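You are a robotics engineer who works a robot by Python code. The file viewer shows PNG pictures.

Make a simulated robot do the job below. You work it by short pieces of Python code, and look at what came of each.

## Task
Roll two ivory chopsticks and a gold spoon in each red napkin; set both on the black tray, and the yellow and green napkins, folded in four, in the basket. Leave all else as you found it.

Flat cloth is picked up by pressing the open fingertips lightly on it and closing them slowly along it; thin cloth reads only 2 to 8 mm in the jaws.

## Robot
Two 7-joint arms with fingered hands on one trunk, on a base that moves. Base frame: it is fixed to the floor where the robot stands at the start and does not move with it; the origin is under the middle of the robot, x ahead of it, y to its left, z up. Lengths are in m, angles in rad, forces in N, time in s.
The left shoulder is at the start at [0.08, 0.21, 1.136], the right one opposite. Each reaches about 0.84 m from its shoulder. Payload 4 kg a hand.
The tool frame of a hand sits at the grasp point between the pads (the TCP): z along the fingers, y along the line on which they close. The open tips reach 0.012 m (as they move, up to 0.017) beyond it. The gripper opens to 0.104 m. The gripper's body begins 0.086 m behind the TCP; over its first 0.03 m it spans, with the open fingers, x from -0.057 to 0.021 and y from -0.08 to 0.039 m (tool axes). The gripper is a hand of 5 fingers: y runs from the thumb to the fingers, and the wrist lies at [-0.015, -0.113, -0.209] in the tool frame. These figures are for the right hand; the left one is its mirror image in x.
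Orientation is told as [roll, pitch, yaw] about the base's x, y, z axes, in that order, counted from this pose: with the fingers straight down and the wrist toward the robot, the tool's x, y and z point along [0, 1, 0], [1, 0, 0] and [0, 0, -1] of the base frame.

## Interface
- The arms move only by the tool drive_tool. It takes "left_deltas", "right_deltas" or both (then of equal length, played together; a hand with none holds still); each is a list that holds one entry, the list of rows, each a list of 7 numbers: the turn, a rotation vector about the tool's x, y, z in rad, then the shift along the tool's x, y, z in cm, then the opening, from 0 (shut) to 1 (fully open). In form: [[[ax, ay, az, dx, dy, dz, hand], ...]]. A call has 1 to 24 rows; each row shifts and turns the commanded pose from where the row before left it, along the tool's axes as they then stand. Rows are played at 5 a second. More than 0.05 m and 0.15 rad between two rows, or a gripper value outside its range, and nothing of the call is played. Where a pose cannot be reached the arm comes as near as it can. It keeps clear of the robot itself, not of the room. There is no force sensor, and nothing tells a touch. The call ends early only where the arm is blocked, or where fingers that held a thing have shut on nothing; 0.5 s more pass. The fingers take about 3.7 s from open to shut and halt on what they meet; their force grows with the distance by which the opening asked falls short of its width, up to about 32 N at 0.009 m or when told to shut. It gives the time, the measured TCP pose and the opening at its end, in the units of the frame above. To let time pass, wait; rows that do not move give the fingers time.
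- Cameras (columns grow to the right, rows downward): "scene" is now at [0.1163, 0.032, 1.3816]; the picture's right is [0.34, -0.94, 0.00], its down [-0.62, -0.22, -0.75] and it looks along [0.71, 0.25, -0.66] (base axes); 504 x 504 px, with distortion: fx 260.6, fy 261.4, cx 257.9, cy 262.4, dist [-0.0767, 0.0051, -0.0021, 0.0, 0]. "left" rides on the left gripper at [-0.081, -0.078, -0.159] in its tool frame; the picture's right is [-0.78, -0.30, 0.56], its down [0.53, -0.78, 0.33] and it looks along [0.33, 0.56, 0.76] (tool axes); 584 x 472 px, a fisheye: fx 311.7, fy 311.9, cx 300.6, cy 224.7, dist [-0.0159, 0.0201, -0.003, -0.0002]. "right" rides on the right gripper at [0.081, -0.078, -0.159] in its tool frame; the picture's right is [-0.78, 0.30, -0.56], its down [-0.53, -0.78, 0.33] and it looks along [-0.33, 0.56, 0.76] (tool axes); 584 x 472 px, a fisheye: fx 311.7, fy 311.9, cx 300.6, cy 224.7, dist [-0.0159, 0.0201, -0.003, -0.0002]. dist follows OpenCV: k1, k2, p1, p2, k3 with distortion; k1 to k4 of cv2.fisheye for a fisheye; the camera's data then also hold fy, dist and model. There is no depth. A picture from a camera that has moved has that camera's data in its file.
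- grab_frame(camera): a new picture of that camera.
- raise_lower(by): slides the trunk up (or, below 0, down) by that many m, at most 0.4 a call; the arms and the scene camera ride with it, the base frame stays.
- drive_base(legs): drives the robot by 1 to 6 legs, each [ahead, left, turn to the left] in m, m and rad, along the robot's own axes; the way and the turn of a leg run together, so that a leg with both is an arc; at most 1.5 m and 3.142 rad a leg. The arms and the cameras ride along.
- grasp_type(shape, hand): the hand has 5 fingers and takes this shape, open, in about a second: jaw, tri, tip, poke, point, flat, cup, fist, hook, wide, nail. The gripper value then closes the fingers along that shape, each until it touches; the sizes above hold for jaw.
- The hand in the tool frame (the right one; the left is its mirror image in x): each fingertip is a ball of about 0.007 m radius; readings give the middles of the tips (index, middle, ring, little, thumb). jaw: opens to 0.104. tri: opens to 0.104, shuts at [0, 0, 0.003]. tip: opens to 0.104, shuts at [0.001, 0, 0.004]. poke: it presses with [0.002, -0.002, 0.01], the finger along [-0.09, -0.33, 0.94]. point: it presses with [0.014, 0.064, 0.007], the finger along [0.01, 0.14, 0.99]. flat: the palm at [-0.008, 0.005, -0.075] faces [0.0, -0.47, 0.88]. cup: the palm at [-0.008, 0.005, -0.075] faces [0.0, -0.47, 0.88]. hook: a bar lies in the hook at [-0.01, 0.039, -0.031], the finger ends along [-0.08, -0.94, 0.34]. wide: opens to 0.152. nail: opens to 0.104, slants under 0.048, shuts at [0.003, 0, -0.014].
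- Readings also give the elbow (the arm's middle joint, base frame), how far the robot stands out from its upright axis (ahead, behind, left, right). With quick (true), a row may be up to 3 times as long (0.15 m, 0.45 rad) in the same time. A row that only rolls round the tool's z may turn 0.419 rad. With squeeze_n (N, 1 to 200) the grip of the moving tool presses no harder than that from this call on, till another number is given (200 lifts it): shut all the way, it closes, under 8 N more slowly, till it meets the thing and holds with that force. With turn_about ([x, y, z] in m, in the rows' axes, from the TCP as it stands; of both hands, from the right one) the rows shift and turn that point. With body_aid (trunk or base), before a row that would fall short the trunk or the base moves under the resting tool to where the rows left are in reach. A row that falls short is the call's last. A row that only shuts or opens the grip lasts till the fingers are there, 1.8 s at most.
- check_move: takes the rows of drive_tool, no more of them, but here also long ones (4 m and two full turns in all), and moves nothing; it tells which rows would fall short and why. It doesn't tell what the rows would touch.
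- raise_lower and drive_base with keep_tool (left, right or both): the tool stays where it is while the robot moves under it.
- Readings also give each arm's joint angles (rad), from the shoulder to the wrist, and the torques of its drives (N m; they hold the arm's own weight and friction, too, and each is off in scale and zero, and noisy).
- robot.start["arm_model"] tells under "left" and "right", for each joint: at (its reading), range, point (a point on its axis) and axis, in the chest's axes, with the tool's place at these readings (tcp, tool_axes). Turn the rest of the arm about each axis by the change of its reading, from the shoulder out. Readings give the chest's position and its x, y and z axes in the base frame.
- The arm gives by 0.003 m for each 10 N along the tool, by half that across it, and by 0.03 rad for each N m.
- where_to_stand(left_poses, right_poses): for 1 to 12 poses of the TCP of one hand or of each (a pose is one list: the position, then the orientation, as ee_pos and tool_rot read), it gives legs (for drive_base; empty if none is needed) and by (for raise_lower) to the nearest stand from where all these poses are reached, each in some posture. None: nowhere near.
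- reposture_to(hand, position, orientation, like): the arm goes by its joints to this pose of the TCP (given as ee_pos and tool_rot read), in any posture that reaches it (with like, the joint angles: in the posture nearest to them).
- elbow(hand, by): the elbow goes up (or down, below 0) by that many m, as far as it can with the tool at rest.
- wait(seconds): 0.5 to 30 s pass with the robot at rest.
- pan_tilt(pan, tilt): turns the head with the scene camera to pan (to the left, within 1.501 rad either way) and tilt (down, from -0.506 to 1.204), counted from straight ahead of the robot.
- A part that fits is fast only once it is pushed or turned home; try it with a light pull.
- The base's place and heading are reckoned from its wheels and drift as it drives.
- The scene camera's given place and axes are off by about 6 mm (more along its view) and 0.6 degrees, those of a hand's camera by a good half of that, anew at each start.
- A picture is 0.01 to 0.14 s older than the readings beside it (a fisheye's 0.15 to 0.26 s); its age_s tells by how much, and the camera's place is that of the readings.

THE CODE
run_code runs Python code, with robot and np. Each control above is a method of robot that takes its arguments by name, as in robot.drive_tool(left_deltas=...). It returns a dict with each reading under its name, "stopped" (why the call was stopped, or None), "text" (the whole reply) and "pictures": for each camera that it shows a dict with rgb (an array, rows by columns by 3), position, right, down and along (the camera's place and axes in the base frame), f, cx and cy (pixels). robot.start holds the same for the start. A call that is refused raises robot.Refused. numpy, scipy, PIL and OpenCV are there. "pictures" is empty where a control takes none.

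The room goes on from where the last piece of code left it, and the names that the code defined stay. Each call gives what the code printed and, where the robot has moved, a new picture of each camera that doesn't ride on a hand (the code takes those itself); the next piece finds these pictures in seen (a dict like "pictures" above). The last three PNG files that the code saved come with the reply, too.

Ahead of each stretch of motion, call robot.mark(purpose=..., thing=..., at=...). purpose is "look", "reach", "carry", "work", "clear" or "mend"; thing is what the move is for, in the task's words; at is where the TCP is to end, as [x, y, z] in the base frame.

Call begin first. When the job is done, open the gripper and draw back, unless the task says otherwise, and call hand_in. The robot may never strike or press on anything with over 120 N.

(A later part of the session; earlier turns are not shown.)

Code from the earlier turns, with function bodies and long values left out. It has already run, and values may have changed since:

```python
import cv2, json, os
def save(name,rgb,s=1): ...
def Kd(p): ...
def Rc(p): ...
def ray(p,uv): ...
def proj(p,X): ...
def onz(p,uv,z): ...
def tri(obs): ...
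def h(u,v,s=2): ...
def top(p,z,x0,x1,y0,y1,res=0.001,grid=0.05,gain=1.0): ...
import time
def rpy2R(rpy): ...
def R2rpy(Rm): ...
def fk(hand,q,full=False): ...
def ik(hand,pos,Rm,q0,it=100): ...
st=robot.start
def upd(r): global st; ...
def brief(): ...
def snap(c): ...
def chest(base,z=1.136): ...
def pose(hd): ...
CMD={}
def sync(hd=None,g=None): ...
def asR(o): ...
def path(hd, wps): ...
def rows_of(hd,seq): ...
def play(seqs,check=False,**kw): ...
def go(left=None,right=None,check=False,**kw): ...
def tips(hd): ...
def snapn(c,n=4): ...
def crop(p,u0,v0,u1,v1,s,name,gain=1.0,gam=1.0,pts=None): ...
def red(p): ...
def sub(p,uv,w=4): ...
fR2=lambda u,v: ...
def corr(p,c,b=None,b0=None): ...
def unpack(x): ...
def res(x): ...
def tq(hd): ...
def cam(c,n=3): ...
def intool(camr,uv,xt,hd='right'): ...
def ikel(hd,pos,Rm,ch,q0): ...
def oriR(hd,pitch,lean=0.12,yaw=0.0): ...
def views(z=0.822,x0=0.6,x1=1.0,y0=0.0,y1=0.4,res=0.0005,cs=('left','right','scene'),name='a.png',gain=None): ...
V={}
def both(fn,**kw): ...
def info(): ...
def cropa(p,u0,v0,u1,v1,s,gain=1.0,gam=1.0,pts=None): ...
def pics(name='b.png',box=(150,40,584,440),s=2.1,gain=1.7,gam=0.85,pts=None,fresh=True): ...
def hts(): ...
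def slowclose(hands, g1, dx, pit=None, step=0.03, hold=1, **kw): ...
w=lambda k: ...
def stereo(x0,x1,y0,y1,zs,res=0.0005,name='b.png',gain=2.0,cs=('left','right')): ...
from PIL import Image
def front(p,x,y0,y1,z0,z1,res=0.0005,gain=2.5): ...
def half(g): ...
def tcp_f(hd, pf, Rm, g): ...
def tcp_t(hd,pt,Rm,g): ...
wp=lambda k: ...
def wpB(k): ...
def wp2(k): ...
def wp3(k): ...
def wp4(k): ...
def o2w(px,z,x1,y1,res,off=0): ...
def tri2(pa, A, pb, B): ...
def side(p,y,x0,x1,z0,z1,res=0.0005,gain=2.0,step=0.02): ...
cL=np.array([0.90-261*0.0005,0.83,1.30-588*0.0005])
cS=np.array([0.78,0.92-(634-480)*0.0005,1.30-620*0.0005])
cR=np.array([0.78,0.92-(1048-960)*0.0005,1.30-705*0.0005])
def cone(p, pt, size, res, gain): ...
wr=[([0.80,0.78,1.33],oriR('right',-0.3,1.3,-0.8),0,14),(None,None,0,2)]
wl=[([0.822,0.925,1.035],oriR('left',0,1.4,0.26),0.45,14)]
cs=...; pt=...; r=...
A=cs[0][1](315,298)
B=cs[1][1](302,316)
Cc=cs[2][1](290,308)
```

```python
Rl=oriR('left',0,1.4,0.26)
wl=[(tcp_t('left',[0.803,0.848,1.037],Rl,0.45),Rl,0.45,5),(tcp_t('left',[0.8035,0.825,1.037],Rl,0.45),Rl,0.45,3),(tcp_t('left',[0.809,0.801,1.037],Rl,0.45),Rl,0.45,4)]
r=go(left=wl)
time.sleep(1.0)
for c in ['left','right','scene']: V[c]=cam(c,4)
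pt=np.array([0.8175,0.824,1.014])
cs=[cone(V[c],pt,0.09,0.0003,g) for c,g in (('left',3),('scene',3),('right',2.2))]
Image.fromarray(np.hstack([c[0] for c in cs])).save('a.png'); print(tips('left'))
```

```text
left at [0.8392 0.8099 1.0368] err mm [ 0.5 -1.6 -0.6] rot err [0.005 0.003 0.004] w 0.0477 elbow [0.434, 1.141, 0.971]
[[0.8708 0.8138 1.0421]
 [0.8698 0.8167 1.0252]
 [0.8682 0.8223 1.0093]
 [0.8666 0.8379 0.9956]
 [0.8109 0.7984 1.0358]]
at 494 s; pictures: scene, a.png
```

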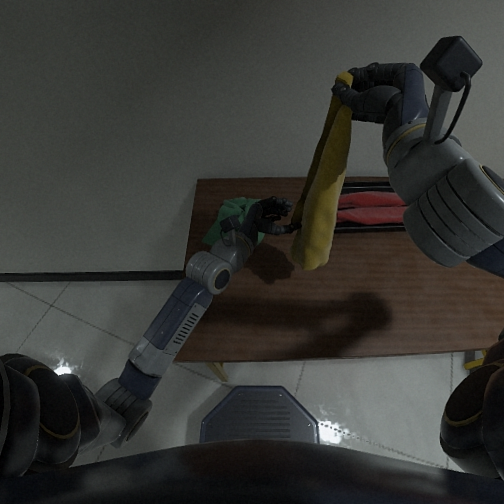

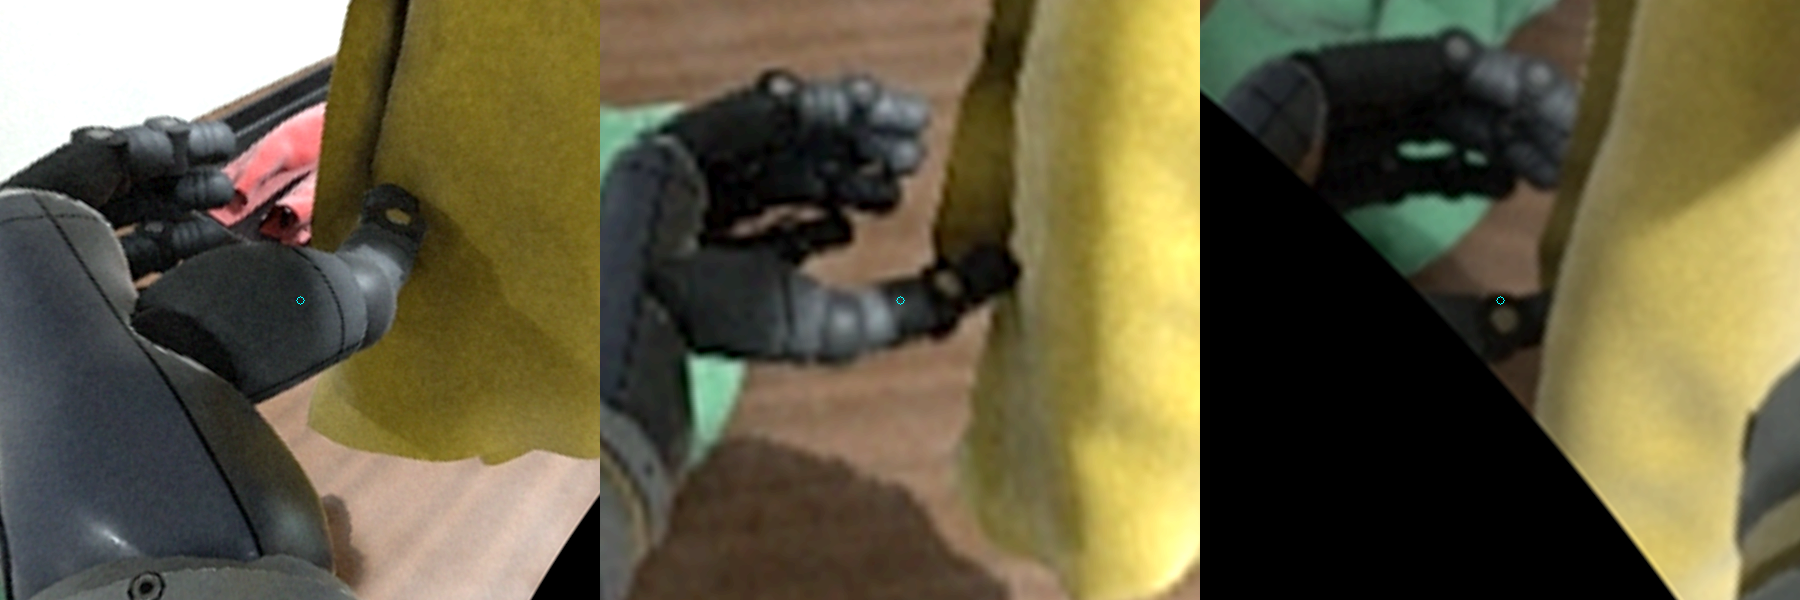

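```python
def edge_x(pa,A,pb,B1,B2):
    # ray of camera a through A, cut with the plane of camera b through B1,B2
    oa=np.array(pa['position']); ob=np.array(pb['position']); n=np.cross(B1-ob,B2-ob); d=A-oa
    return np.round(oa+d*((ob-oa)@n)/(d@n),4)
for (u,v) in [(312,240),(318,180),(325,120)]:
    print(edge_x(V['left'],cs[0][1](u,v),V['scene'],cs[1][1](934,250)*0+cs[1][1](334,250),cs[1][1](362,110)))
print('fold',edge_x(V['left'],cs[0][1](378,165),V['scene'],cs[1][1](415,230),cs[1][1](420,110)))
```

```text
[0.8228 0.813  1.0277]
[0.8232 0.8105 1.0471]
[0.8231 0.8084 1.0646]
fold [0.8177 0.79   1.0452]
at 494 s; pictures: none, as the robot has not moved
```

```python
s=[]
for i in range(1,8):
    a=i/7; g=0.45+(0.08-0.45)*a
    s.append((tcp_t('left',np.array([0.809,0.801,1.037])*(1-a)+a*np.array([0.8205,0.7925,1.0365]),Rl,g),Rl,g))
s.append((s[-1][0],Rl,0.0))
r=play({'left':s},squeeze_n=9)
time.sleep(0.6)
for c in ['left','right','scene']: V[c]=cam(c,4)
pt=np.array([0.825,0.80,1.03])
cs=[cone(V[c],pt,0.075,0.00025,g) for c,g in (('left',3),('scene',3),('right',2.2))]
Image.fromarray(np.hstack([c[0] for c in cs])).save('a.png'); info()
```

```text
left at [0.8315 0.7964 1.0363] err mm [-0.1 -1.6 -0.6] rot err [0.005 0.003 0.004] w 0.0 elbow [0.43, 1.134, 0.969]
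left tq [-0.13  4.94  1.45  5.56  0.21  1.02  0.04] tips [[3.0, 4.9], [0.9, 5.0], [0.4, -0.4], [-6.6, 4.0]]
right tq [ 0.1   7.88  2.26 -1.27 -1.42  0.76  0.21] tips [[8.5, 3.7], [7.8, 2.5], [3.8, 1.1], [-2.9, 0.9]]
tilt [0.0021, -0.0006, 1.0] t 496.8
at 497 s; pictures: scene, a.png
```

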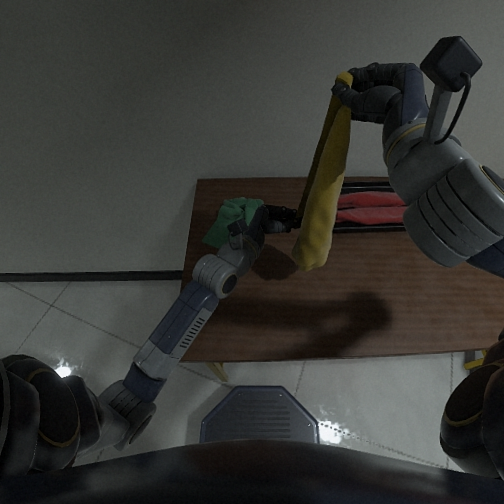

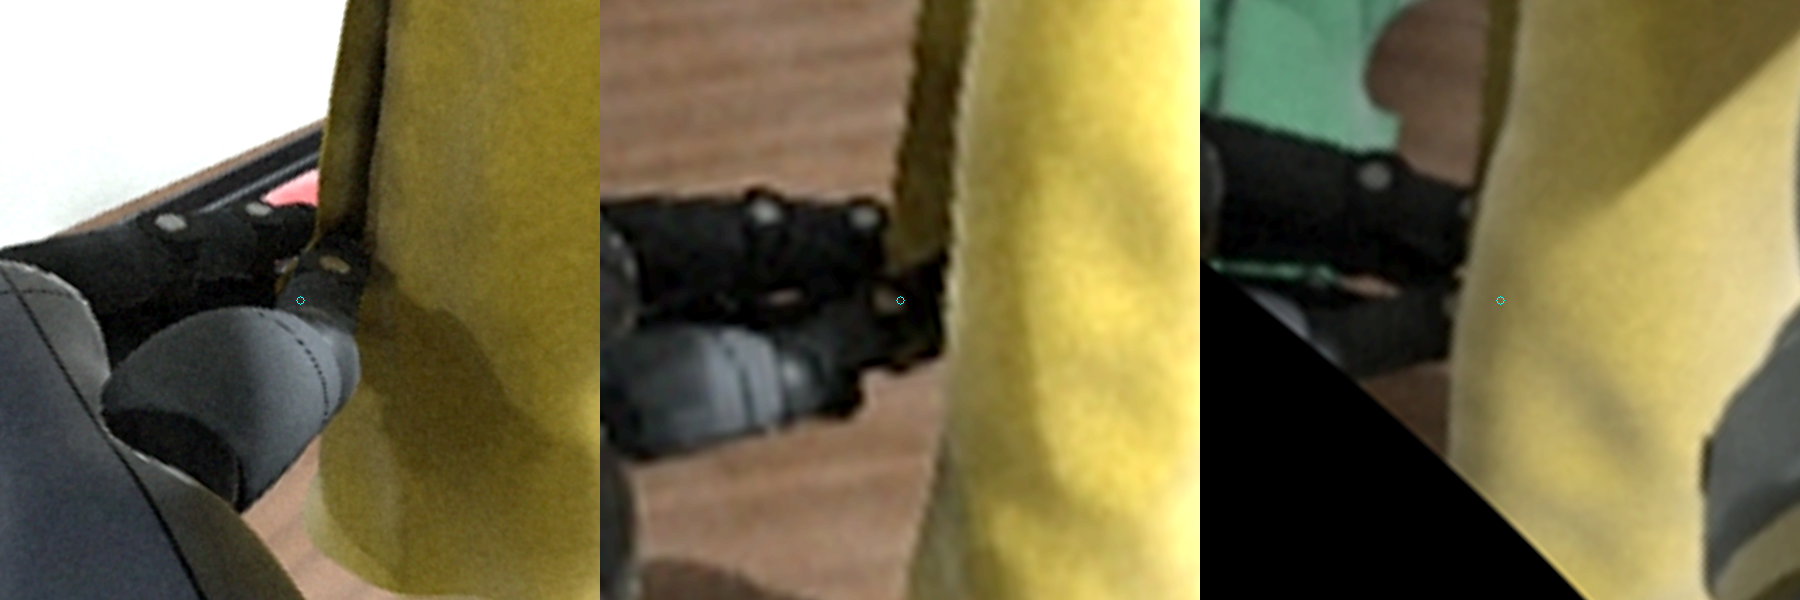

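```python
robot.mark(purpose='work',thing='yellow napkin: spread it between two corners',at=[0.80,0.86,1.20])
pl0=CMD['left'][0].copy(); pr0=CMD['right'][0].copy(); d0=pr0-pl0; print(np.linalg.norm(d0))
def swing(a):
    # a: 0..1
    mid=(pl0+pr0)/2*(1-a)+a*np.array([0.80,0.72,1.21])
    th=np.arctan2(-d0[1],d0[2])*(1-a)+a*np.pi/2
    L=np.linalg.norm(d0)-0.014*min(1,a*5)
    dx=d0[0]*(1-a); Lr=np.sqrt(L*L-dx*dx)
    d=np.array([dx,-Lr*np.sin(th),Lr*np.cos(th)])
    return (mid-d/2,oriR('left',0,1.4-1.0*a,0.26*(1-a)),0.0),(mid+d/2,oriR('right',-0.3*(1-a),1.3-0.1*a,-0.8*(1-a)),0.0)
N=26; aa=[(1-np.cos(np.pi*i/N))/2 for i in range(1,N+1)]
SL=[swing(a)[0] for a in aa]; SR=[swing(a)[1] for a in aa]
r=play({'left':SL,'right':SR},check=True)
if 'every row' in r['text']:
    r=play({'left':SL[:11],'right':SR[:11]})
    pics('b.png',box=(100,0,584,470),s=1.7,gain=2.2); info()
```

```text
0.29532515621524785
every row is in reach
left fingertips at the last pose, as now bent (base frame): [[0.803, 0.852, 1.209], [0.801, 0.869, 1.2], [0.8, 0.885, 1.199], [0.801, 0.904, 1.205], [0.793, 0.858, 1.206]]
right fingertips at the last pose, as now bent (base frame): [[0.808, 0.584, 1.214], [0.807, 0.577, 1.198], [0.803, 0.569, 1.183], [0.804, 0.552, 1.175], [0.797, 0.579, 1.209]]
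left at [0.8194 0.8446 1.0798] err mm [-0.2 -1.4 -0.8] rot err [0.002 0.    0.001] w 0.0 elbow [0.507, 1.184, 0.999]
right at [0.8    0.6775 1.3058] err mm [ 0.  -2.  -0.7] rot err [ 0.001 -0.002 -0.001] w 0.0012 elbow [0.41, 0.396, 1.158]
left tq [0.11 7.1  2.75 4.33 0.07 1.09 0.09] tips [[3.0, 4.9], [0.9, 5.0], [0.4, -0.4], [-6.3, 3.8]]
right tq [-0.24  7.99  2.89 -0.73 -0.43  1.35  0.24] tips [[8.5, 3.7], [7.8, 2.5], [3.8, 1.1], [-2.9, 0.9]]
tilt [0.0019, -0.0008, 1.0] t 500.7
at 503 s; pictures: scene, b.png
```

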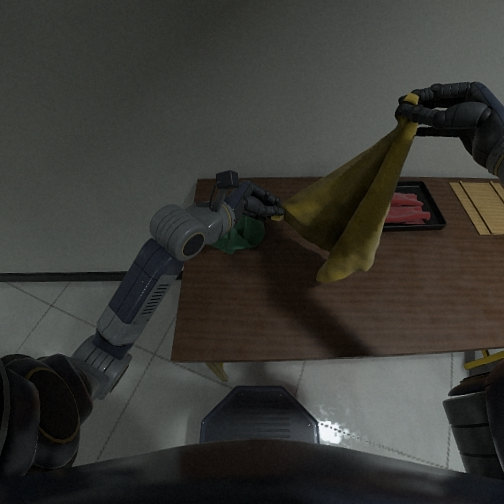

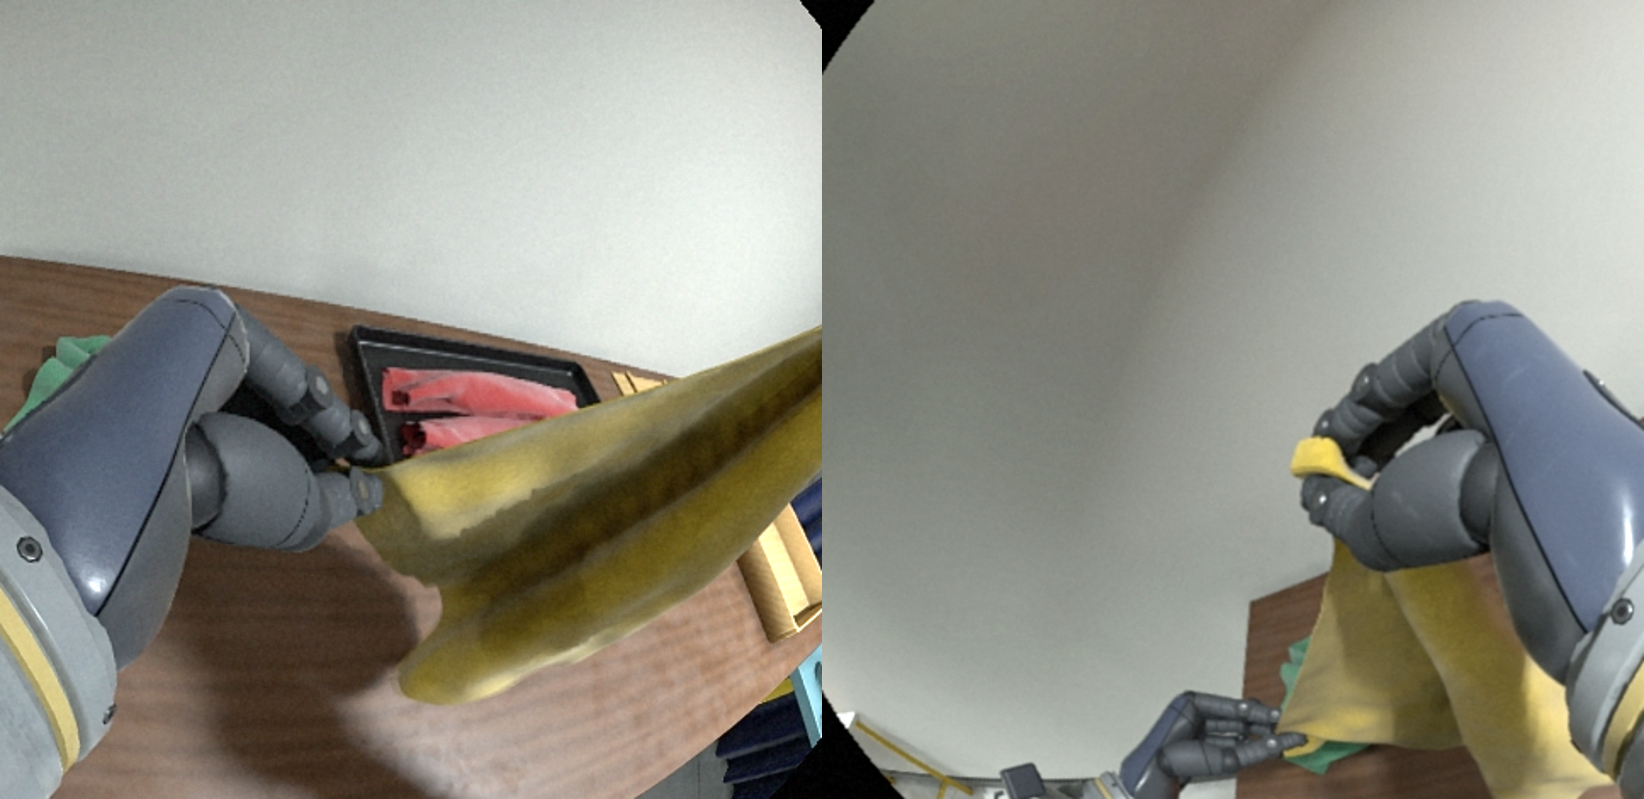

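```python
N2=17; a0=aa[10]; aa2=[a0+(1-a0)*(1-np.cos(np.pi*i/N2))/2 for i in range(1,N2+1)]
r=play({'left':[swing(a)[0] for a in aa2],'right':[swing(a)[1] for a in aa2]})
time.sleep(1.5)
pics('b.png',box=(100,0,584,470),s=1.7,gain=2.2); info()
V['scene']=cam('scene',4)
Image.fromarray(np.hstack([front(V[c],0.80,0.50,0.94,0.84,1.26,0.0008,g) for c,g in (('left',2.2),('scene',3),('right',2.2))])).save('a.png')
```

```text
left at [0.7999 0.8595 1.2092] err mm [-0.1 -1.2 -0.8] rot err [0.002 0.002 0.002] w 0.0 elbow [0.683, 1.179, 1.195]
right at [0.7994 0.5781 1.2094] err mm [-0.6 -1.2 -0.6] rot err [ 0.003  0.002 -0.005] w 0.0012 elbow [0.423, 0.413, 1.123]
left tq [ 0.67 12.82  4.73  0.27 -0.51  0.32  0.11] tips [[3.0, 4.9], [0.9, 5.0], [0.4, -0.4], [-6.3, 3.8]]
right tq [ 0.61 10.36  3.17  1.73  0.75  0.96  0.18] tips [[8.5, 3.7], [7.0, 4.0], [3.8, 1.1], [-2.9, 0.9]]
tilt [0.0025, -0.0012, 1.0] t 508.1
at 508 s; pictures: scene, b.png, a.png
```

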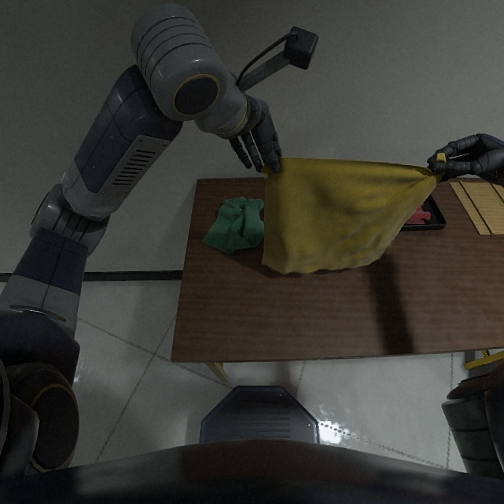

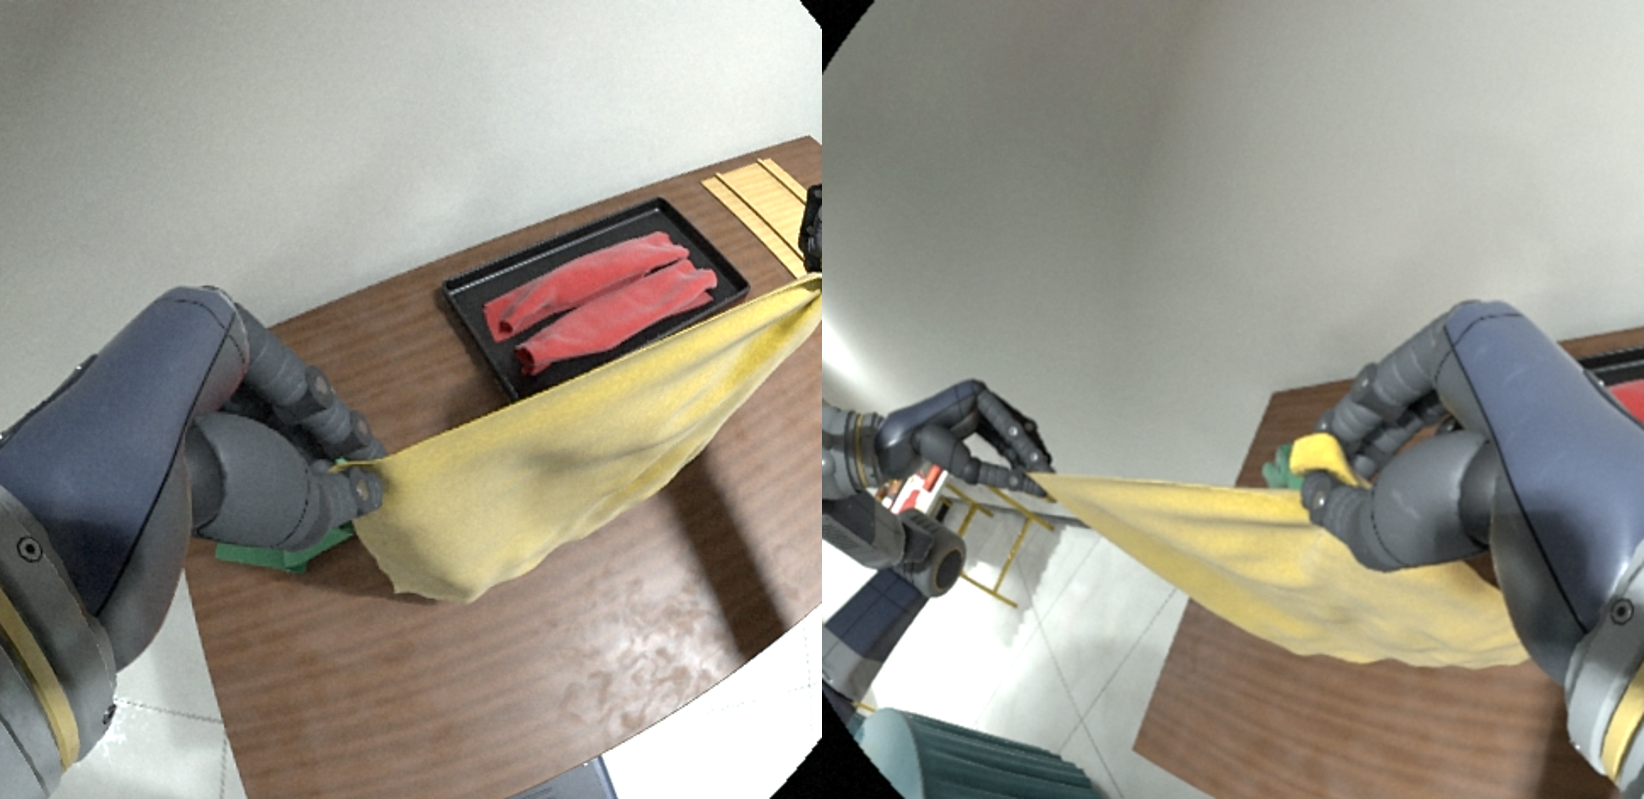

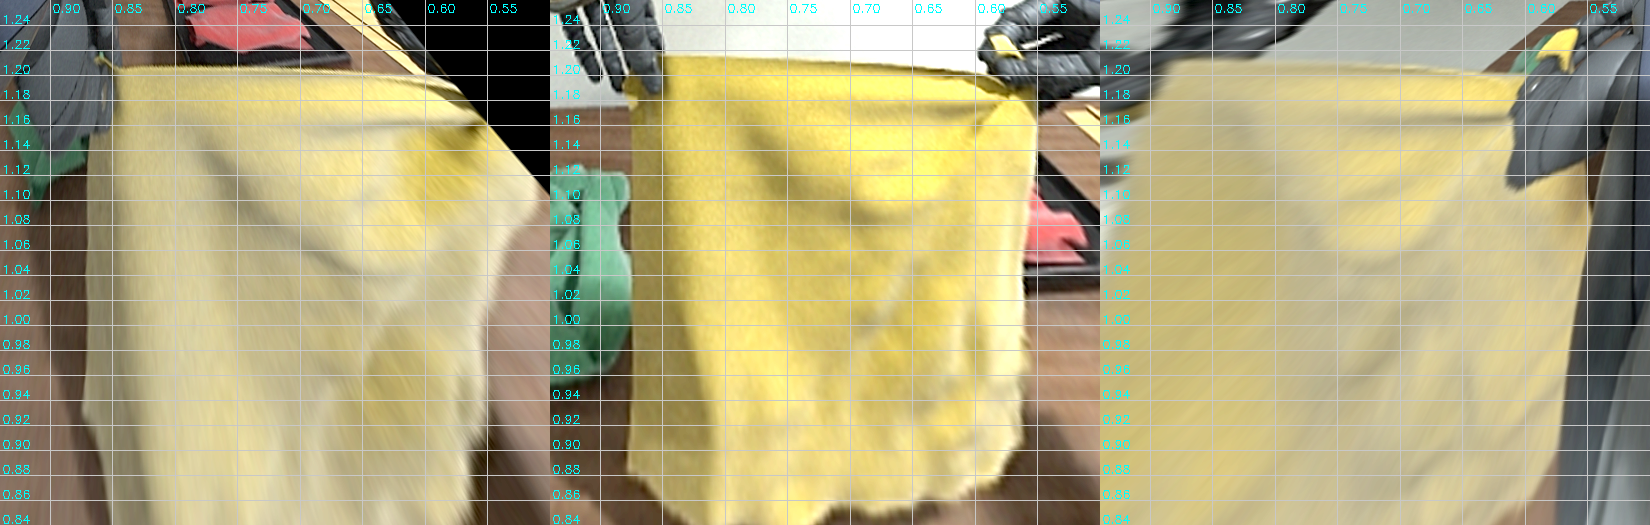

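```python
robot.mark(purpose='carry',thing='yellow napkin to the free table in front of the tray',at=[0.75,0.59,1.21])
r=upd(robot.drive_base(legs=[[-0.05,-0.27,0]])); sync(g=0.0); brief()
yc=0.56; HS=0.142
def WP(k,x,z,pit,lean,n,g=0.0,yc_=None,hs=None):
    s=1 if k=='left' else -1
    return ([x,(yc if yc_ is None else yc_)+s*(HS if hs is None else hs),z],oriR(k,pit,lean[0] if k=='left' else lean[1]),g,n)
lay=lambda k:[WP(k,0.665,1.165,0.0,(0.7,1.2),8,yc_=0.53),WP(k,0.68,1.135,0.0,(0.7,1.2),3,yc_=0.555),WP(k,0.735,1.11,0.0,(0.6,1.2),4),WP(k,0.775,1.082,0,(0.5,1.2),3),WP(k,0.825,1.035,0,(0.4,1.15),4),WP(k,0.86,1.0,0,(0.35,1.1),4)]
ov=lambda k:[WP(k,0.85,0.965,-0.15,(0.3,1.05),3),WP(k,0.79,0.93,-0.35,(0.3,1.0),4),WP(k,0.725,0.865,-0.55,(0.25,0.9),6)]
r=go(left=lay('left')+ov('left'),right=lay('right')+ov('right'),check=True)
pics('b.png',box=(100,0,584,470),s=1.7,gain=2.0)
```

```text
left [0.7463, 0.5916, 1.2093] [-0.396, 0.002, 0.002] w 0.0 q [0.237, 1.377, -0.855, 1.805, 0.892, -1.798, 1.309] elb [0.63, 0.912, 1.196]
right [0.746, 0.3102, 1.2097] [1.204, 0.002, -0.007] w 0.0012 q [1.415, 1.112, -0.986, 1.51, 2.073, -1.302, 0.401] elb [0.37, 0.146, 1.123]
base [0.2698, 0.6156, -0.001] chest [0.2709, 0.6178, 1.2659] t 510.9
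every row is in reach
left fingertips at the last pose, as now bent (base frame): [[0.729, 0.694, 0.864], [0.731, 0.712, 0.858], [0.729, 0.729, 0.859], [0.726, 0.747, 0.867], [0.722, 0.702, 0.857]]
right fingertips at the last pose, as now bent (base frame): [[0.732, 0.426, 0.871], [0.738, 0.415, 0.859], [0.74, 0.402, 0.847], [0.743, 0.383, 0.845], [0.724, 0.42, 0.863]]
at 513 s; pictures: scene, b.png
```

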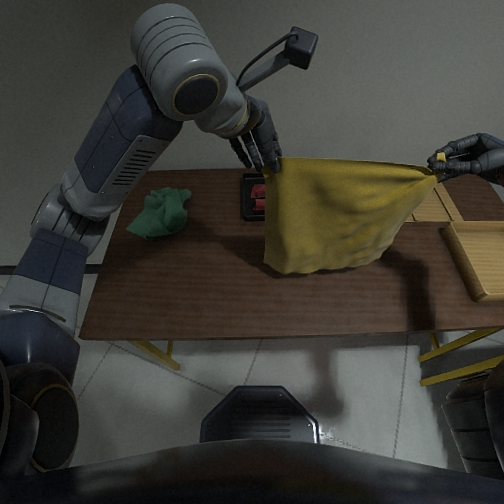

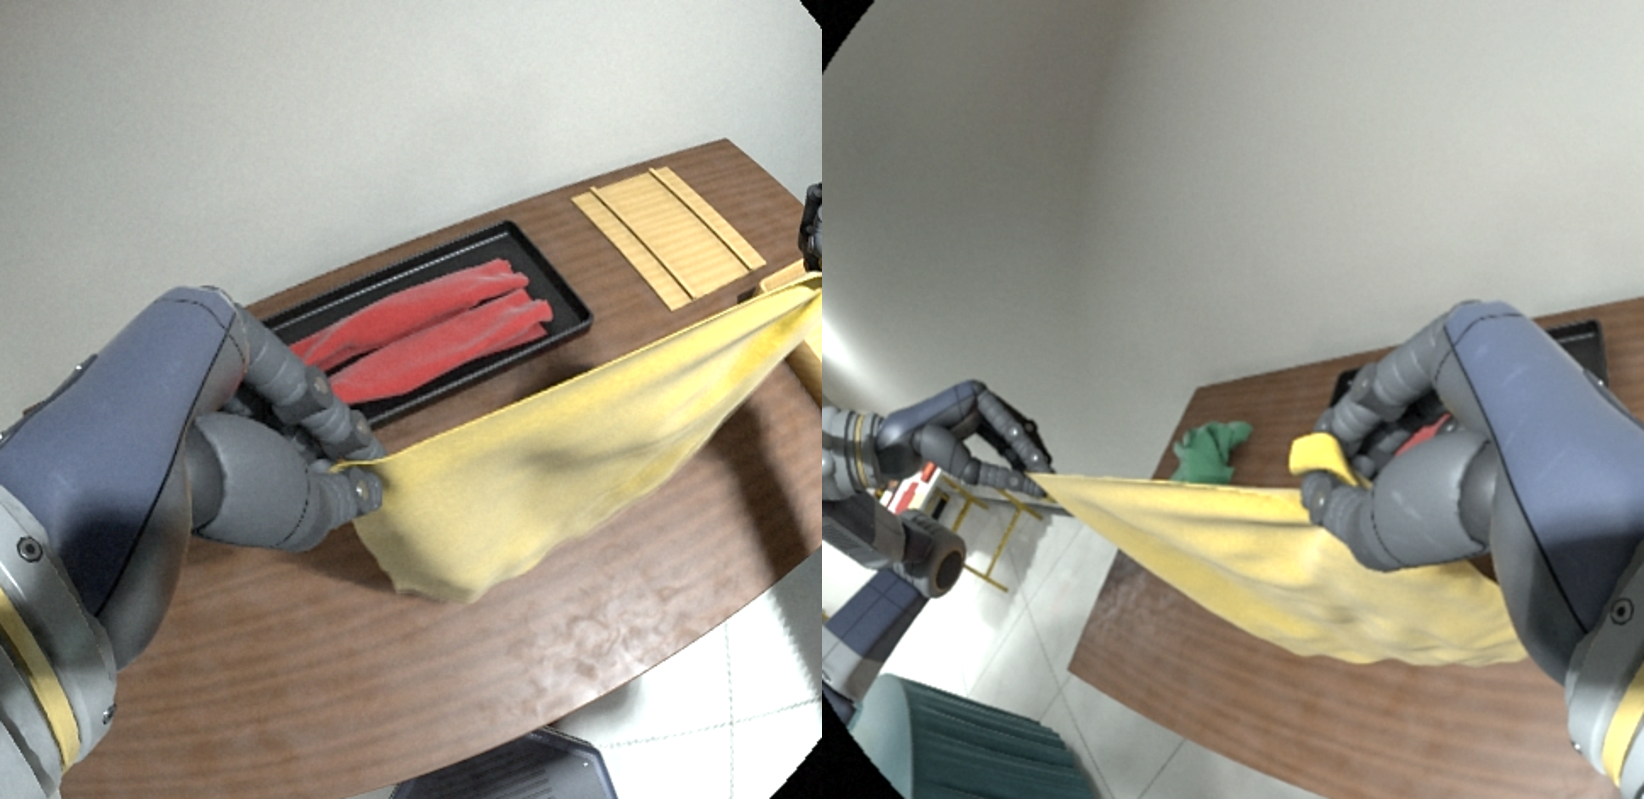

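```python
robot.mark(purpose='work',thing='yellow napkin: lay its lower half flat',at=[0.86,0.702,1.0])
r=go(left=lay('left')[:4],right=lay('right')[:4])
time.sleep(0.5)
views(0.82,0.58,0.95,0.34,0.80,0.0008,('left','scene','right'),'a.png')
pics('b.png',box=(100,0,584,470),s=1.7,gain=2.0,fresh=False); print(st['left_width'],st['right_width'])
```

```text
left at [0.7755 0.7027 1.0821] err mm [0.5 0.7 0.1] rot err [-0.004  0.    -0.002] w 0.0 elbow [0.506, 0.974, 1.053]
right at [0.7756 0.4184 1.0822] err mm [0.6 0.4 0.2] rot err [-0.004  0.002  0.   ] w 0.0015 elbow [0.375, 0.203, 1.05]
0.0 0.0015
at 518 s; pictures: scene, a.png, b.png
```

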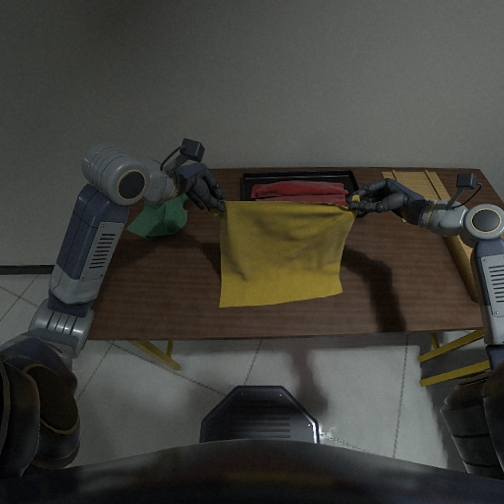

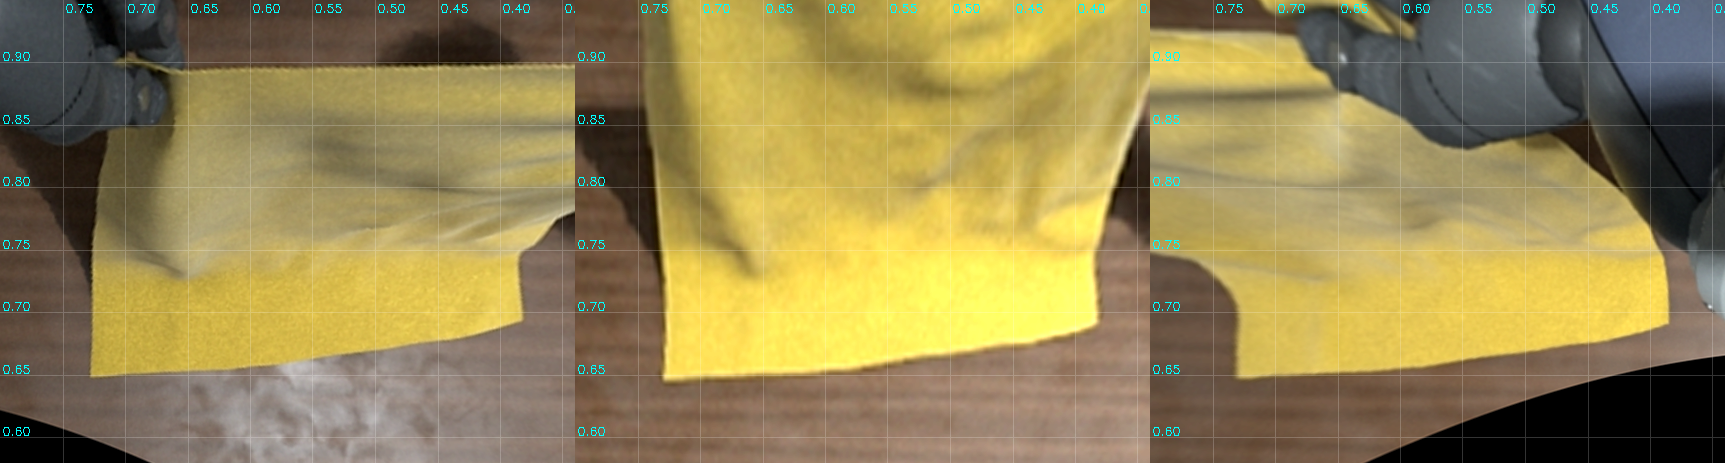

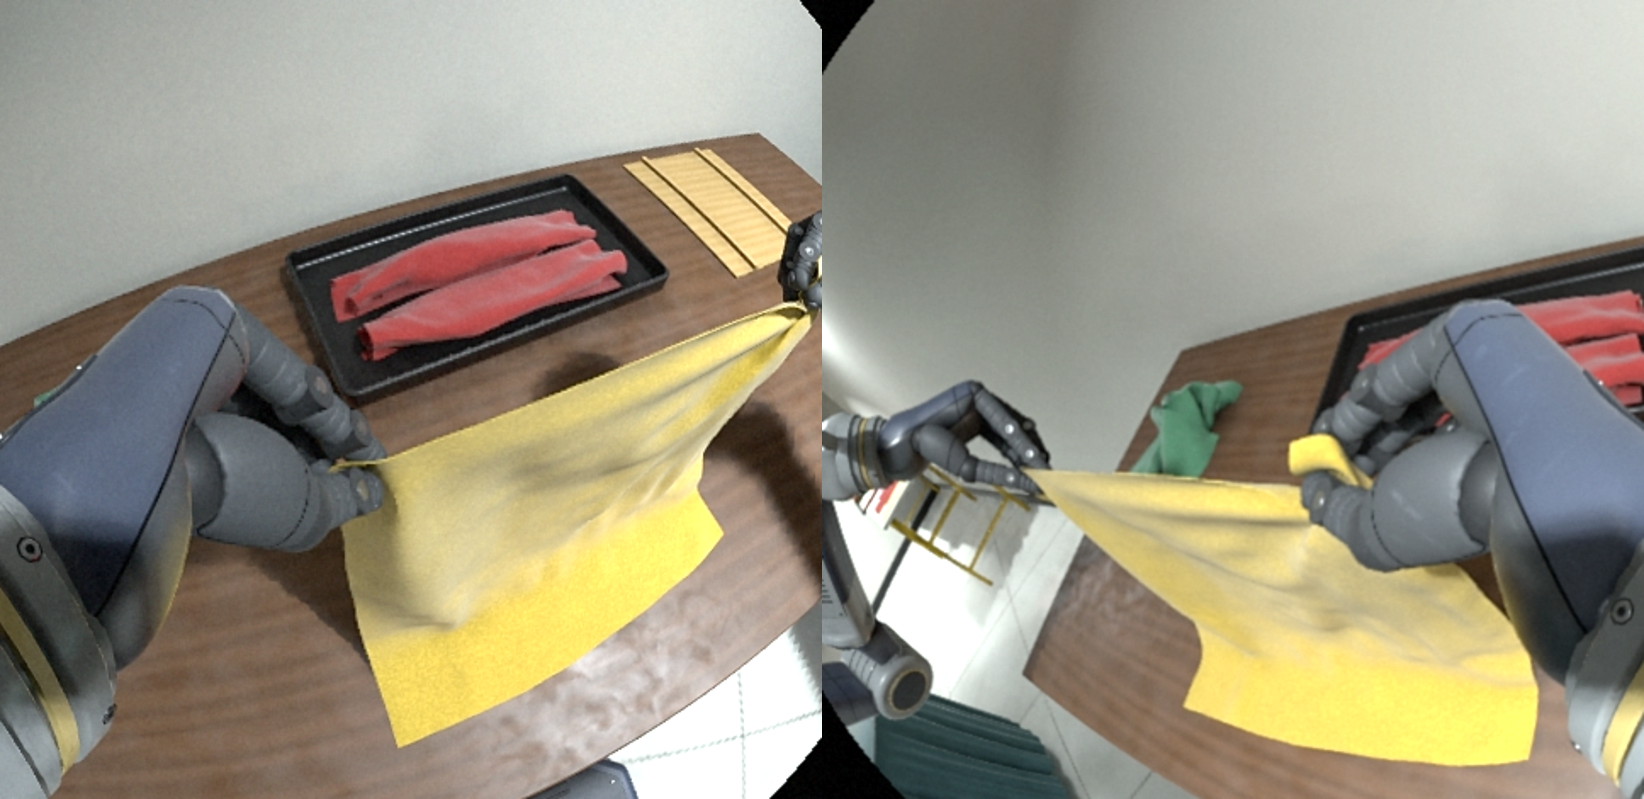

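```python
wl=[WP('left',0.845,1.05,0,(0.4,1.15),5),WP('left',0.888,1.012,0,(0.35,1.1),4)]
wr=[WP('right',0.828,1.035,0,(0.4,1.15),5),WP('right',0.868,0.995,0,(0.35,1.1),4)]
r=go(left=wl,right=wr)
time.sleep(0.5)
views(0.82,0.58,0.95,0.34,0.80,0.0008,('left','scene','right'),'a.png')
pics('b.png',box=(100,0,584,470),s=1.7,gain=1.7,fresh=False); print(st['left_width'],st['right_width'])
```

```text
left at [0.8886 0.7025 1.0118] err mm [ 0.6  0.5 -0.2] rot err [-0.006 -0.002 -0.002] w 0.0 elbow [0.551, 0.952, 1.079]
right at [0.8694 0.4182 0.9951] err mm [1.4 0.2 0.1] rot err [-0.004 -0.002 -0.002] w 0.0015 elbow [0.452, 0.218, 1.06]
0.0 0.0015
at 520 s; pictures: scene, a.png, b.png
```

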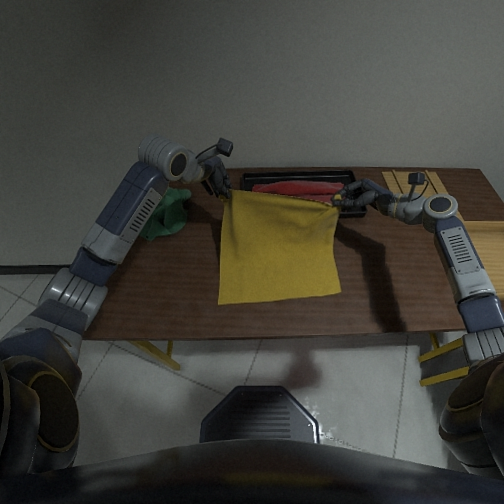

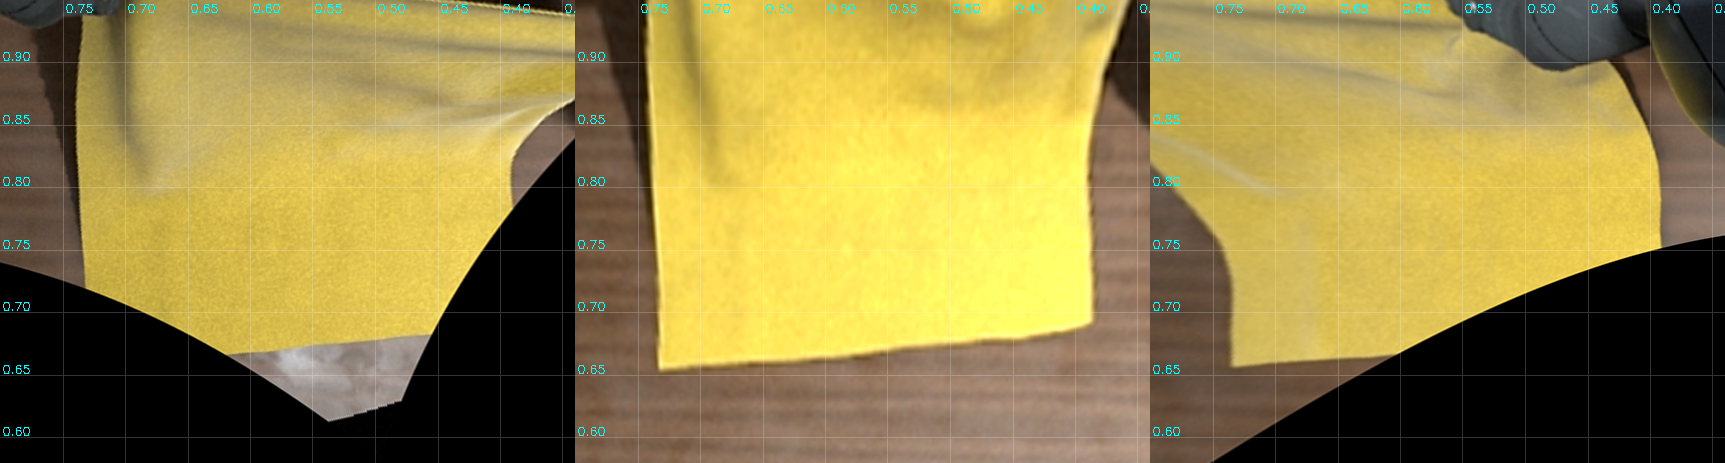

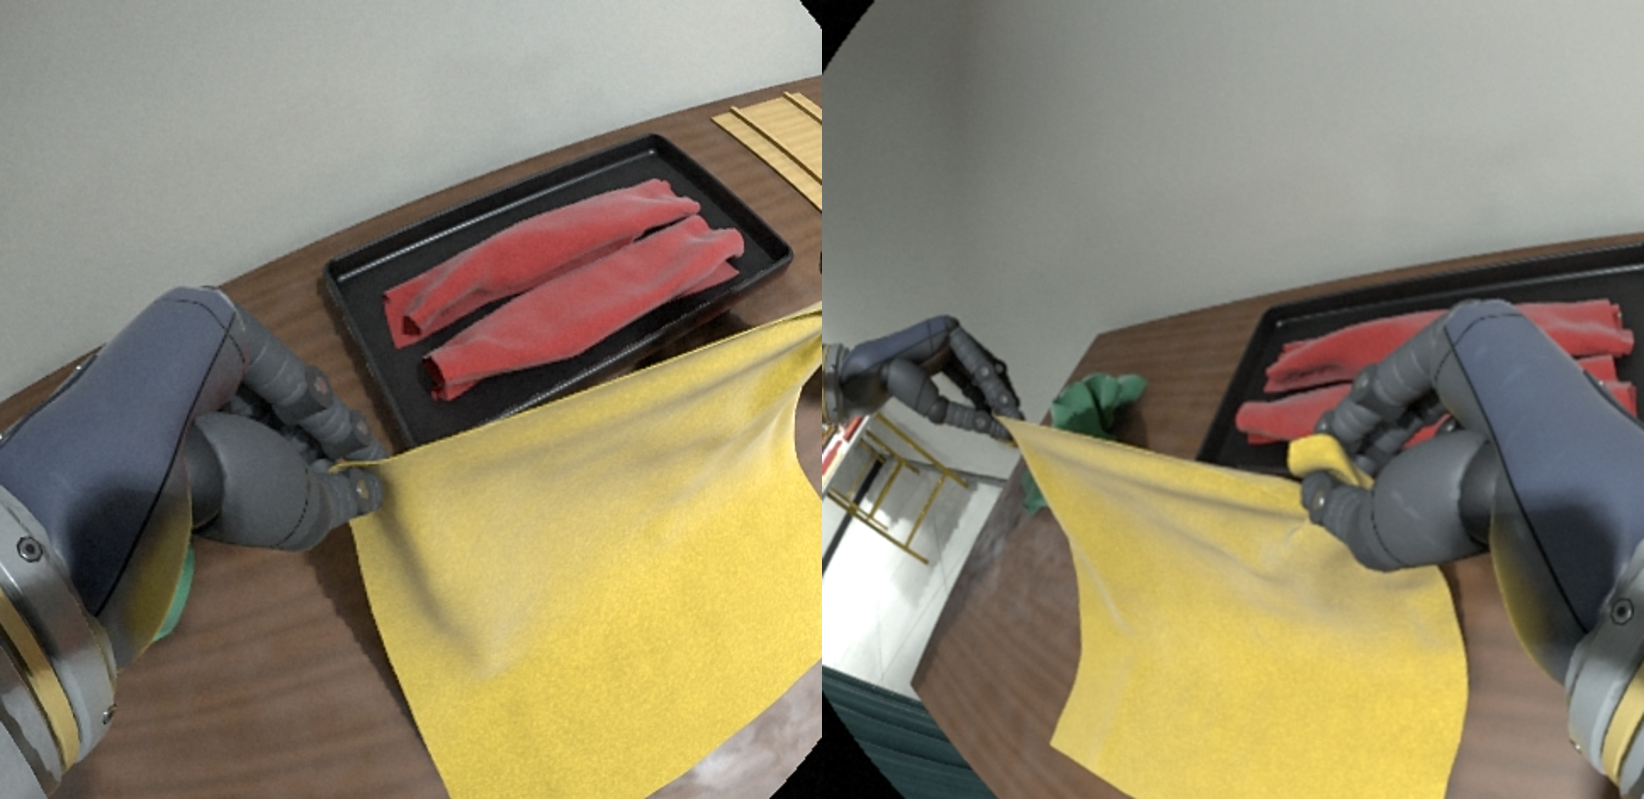

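```python
robot.mark(purpose='work',thing='yellow napkin: first fold',at=[0.67,0.712,0.845])
yw=0.1
wl=[([0.872,0.707,0.982],oriR('left',-0.1,0.35,0.04),0,3),([0.815,0.711,0.958],oriR('left',-0.25,0.3,0.08),0,4),([0.745,0.712,0.915],oriR('left',-0.42,0.25,yw),0,4),([0.695,0.712,0.872],oriR('left',-0.55,0.2,yw),0,5)]
wr=[([0.885,0.418,0.965],oriR('right',-0.1,1.1,0.04),0,3),([0.842,0.418,0.948],oriR('right',-0.25,1.05,0.08),0,4),([0.778,0.418,0.915],oriR('right',-0.42,1.0,yw),0,4),([0.732,0.418,0.878],oriR('right',-0.55,0.9,yw),0,5)]
r=go(left=wl+[([0.665,0.712,0.845],oriR('left',-0.6,0.15,yw),0,4)],right=wr+[([0.705,0.418,0.86],oriR('right',-0.6,0.8,yw),0,4)],check=True)
if 'every row' in r['text']:
    r=go(left=wl,right=wr)
    time.sleep(0.5)
    views(0.822,0.58,0.95,0.34,0.80,0.0008,('left','scene','right'),'a.png')
    pics('b.png',box=(100,0,584,470),s=1.7,gain=1.7,fresh=False); print(st['left_width'],st['right_width'])
```

```text
every row is in reach
left fingertips at the last pose, as now bent (base frame): [[0.671, 0.705, 0.844], [0.669, 0.724, 0.84], [0.665, 0.74, 0.841], [0.659, 0.756, 0.85], [0.662, 0.712, 0.837]]
right fingertips at the last pose, as now bent (base frame): [[0.711, 0.426, 0.866], [0.718, 0.415, 0.855], [0.722, 0.401, 0.844], [0.725, 0.382, 0.844], [0.704, 0.419, 0.858]]
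left at [0.6952 0.7118 0.8716] err mm [ 0.2 -0.2 -0.4] rot err [ 0.001  0.002 -0.   ] w 0.0 elbow [0.189, 0.757, 1.022]
right at [0.7327 0.4197 0.8779] err mm [ 0.7  1.7 -0.1] rot err [0.001 0.002 0.004] w 0.0012 elbow [0.329, 0.368, 0.969]
0.0 0.0012
at 524 s; pictures: scene, a.png, b.png
```

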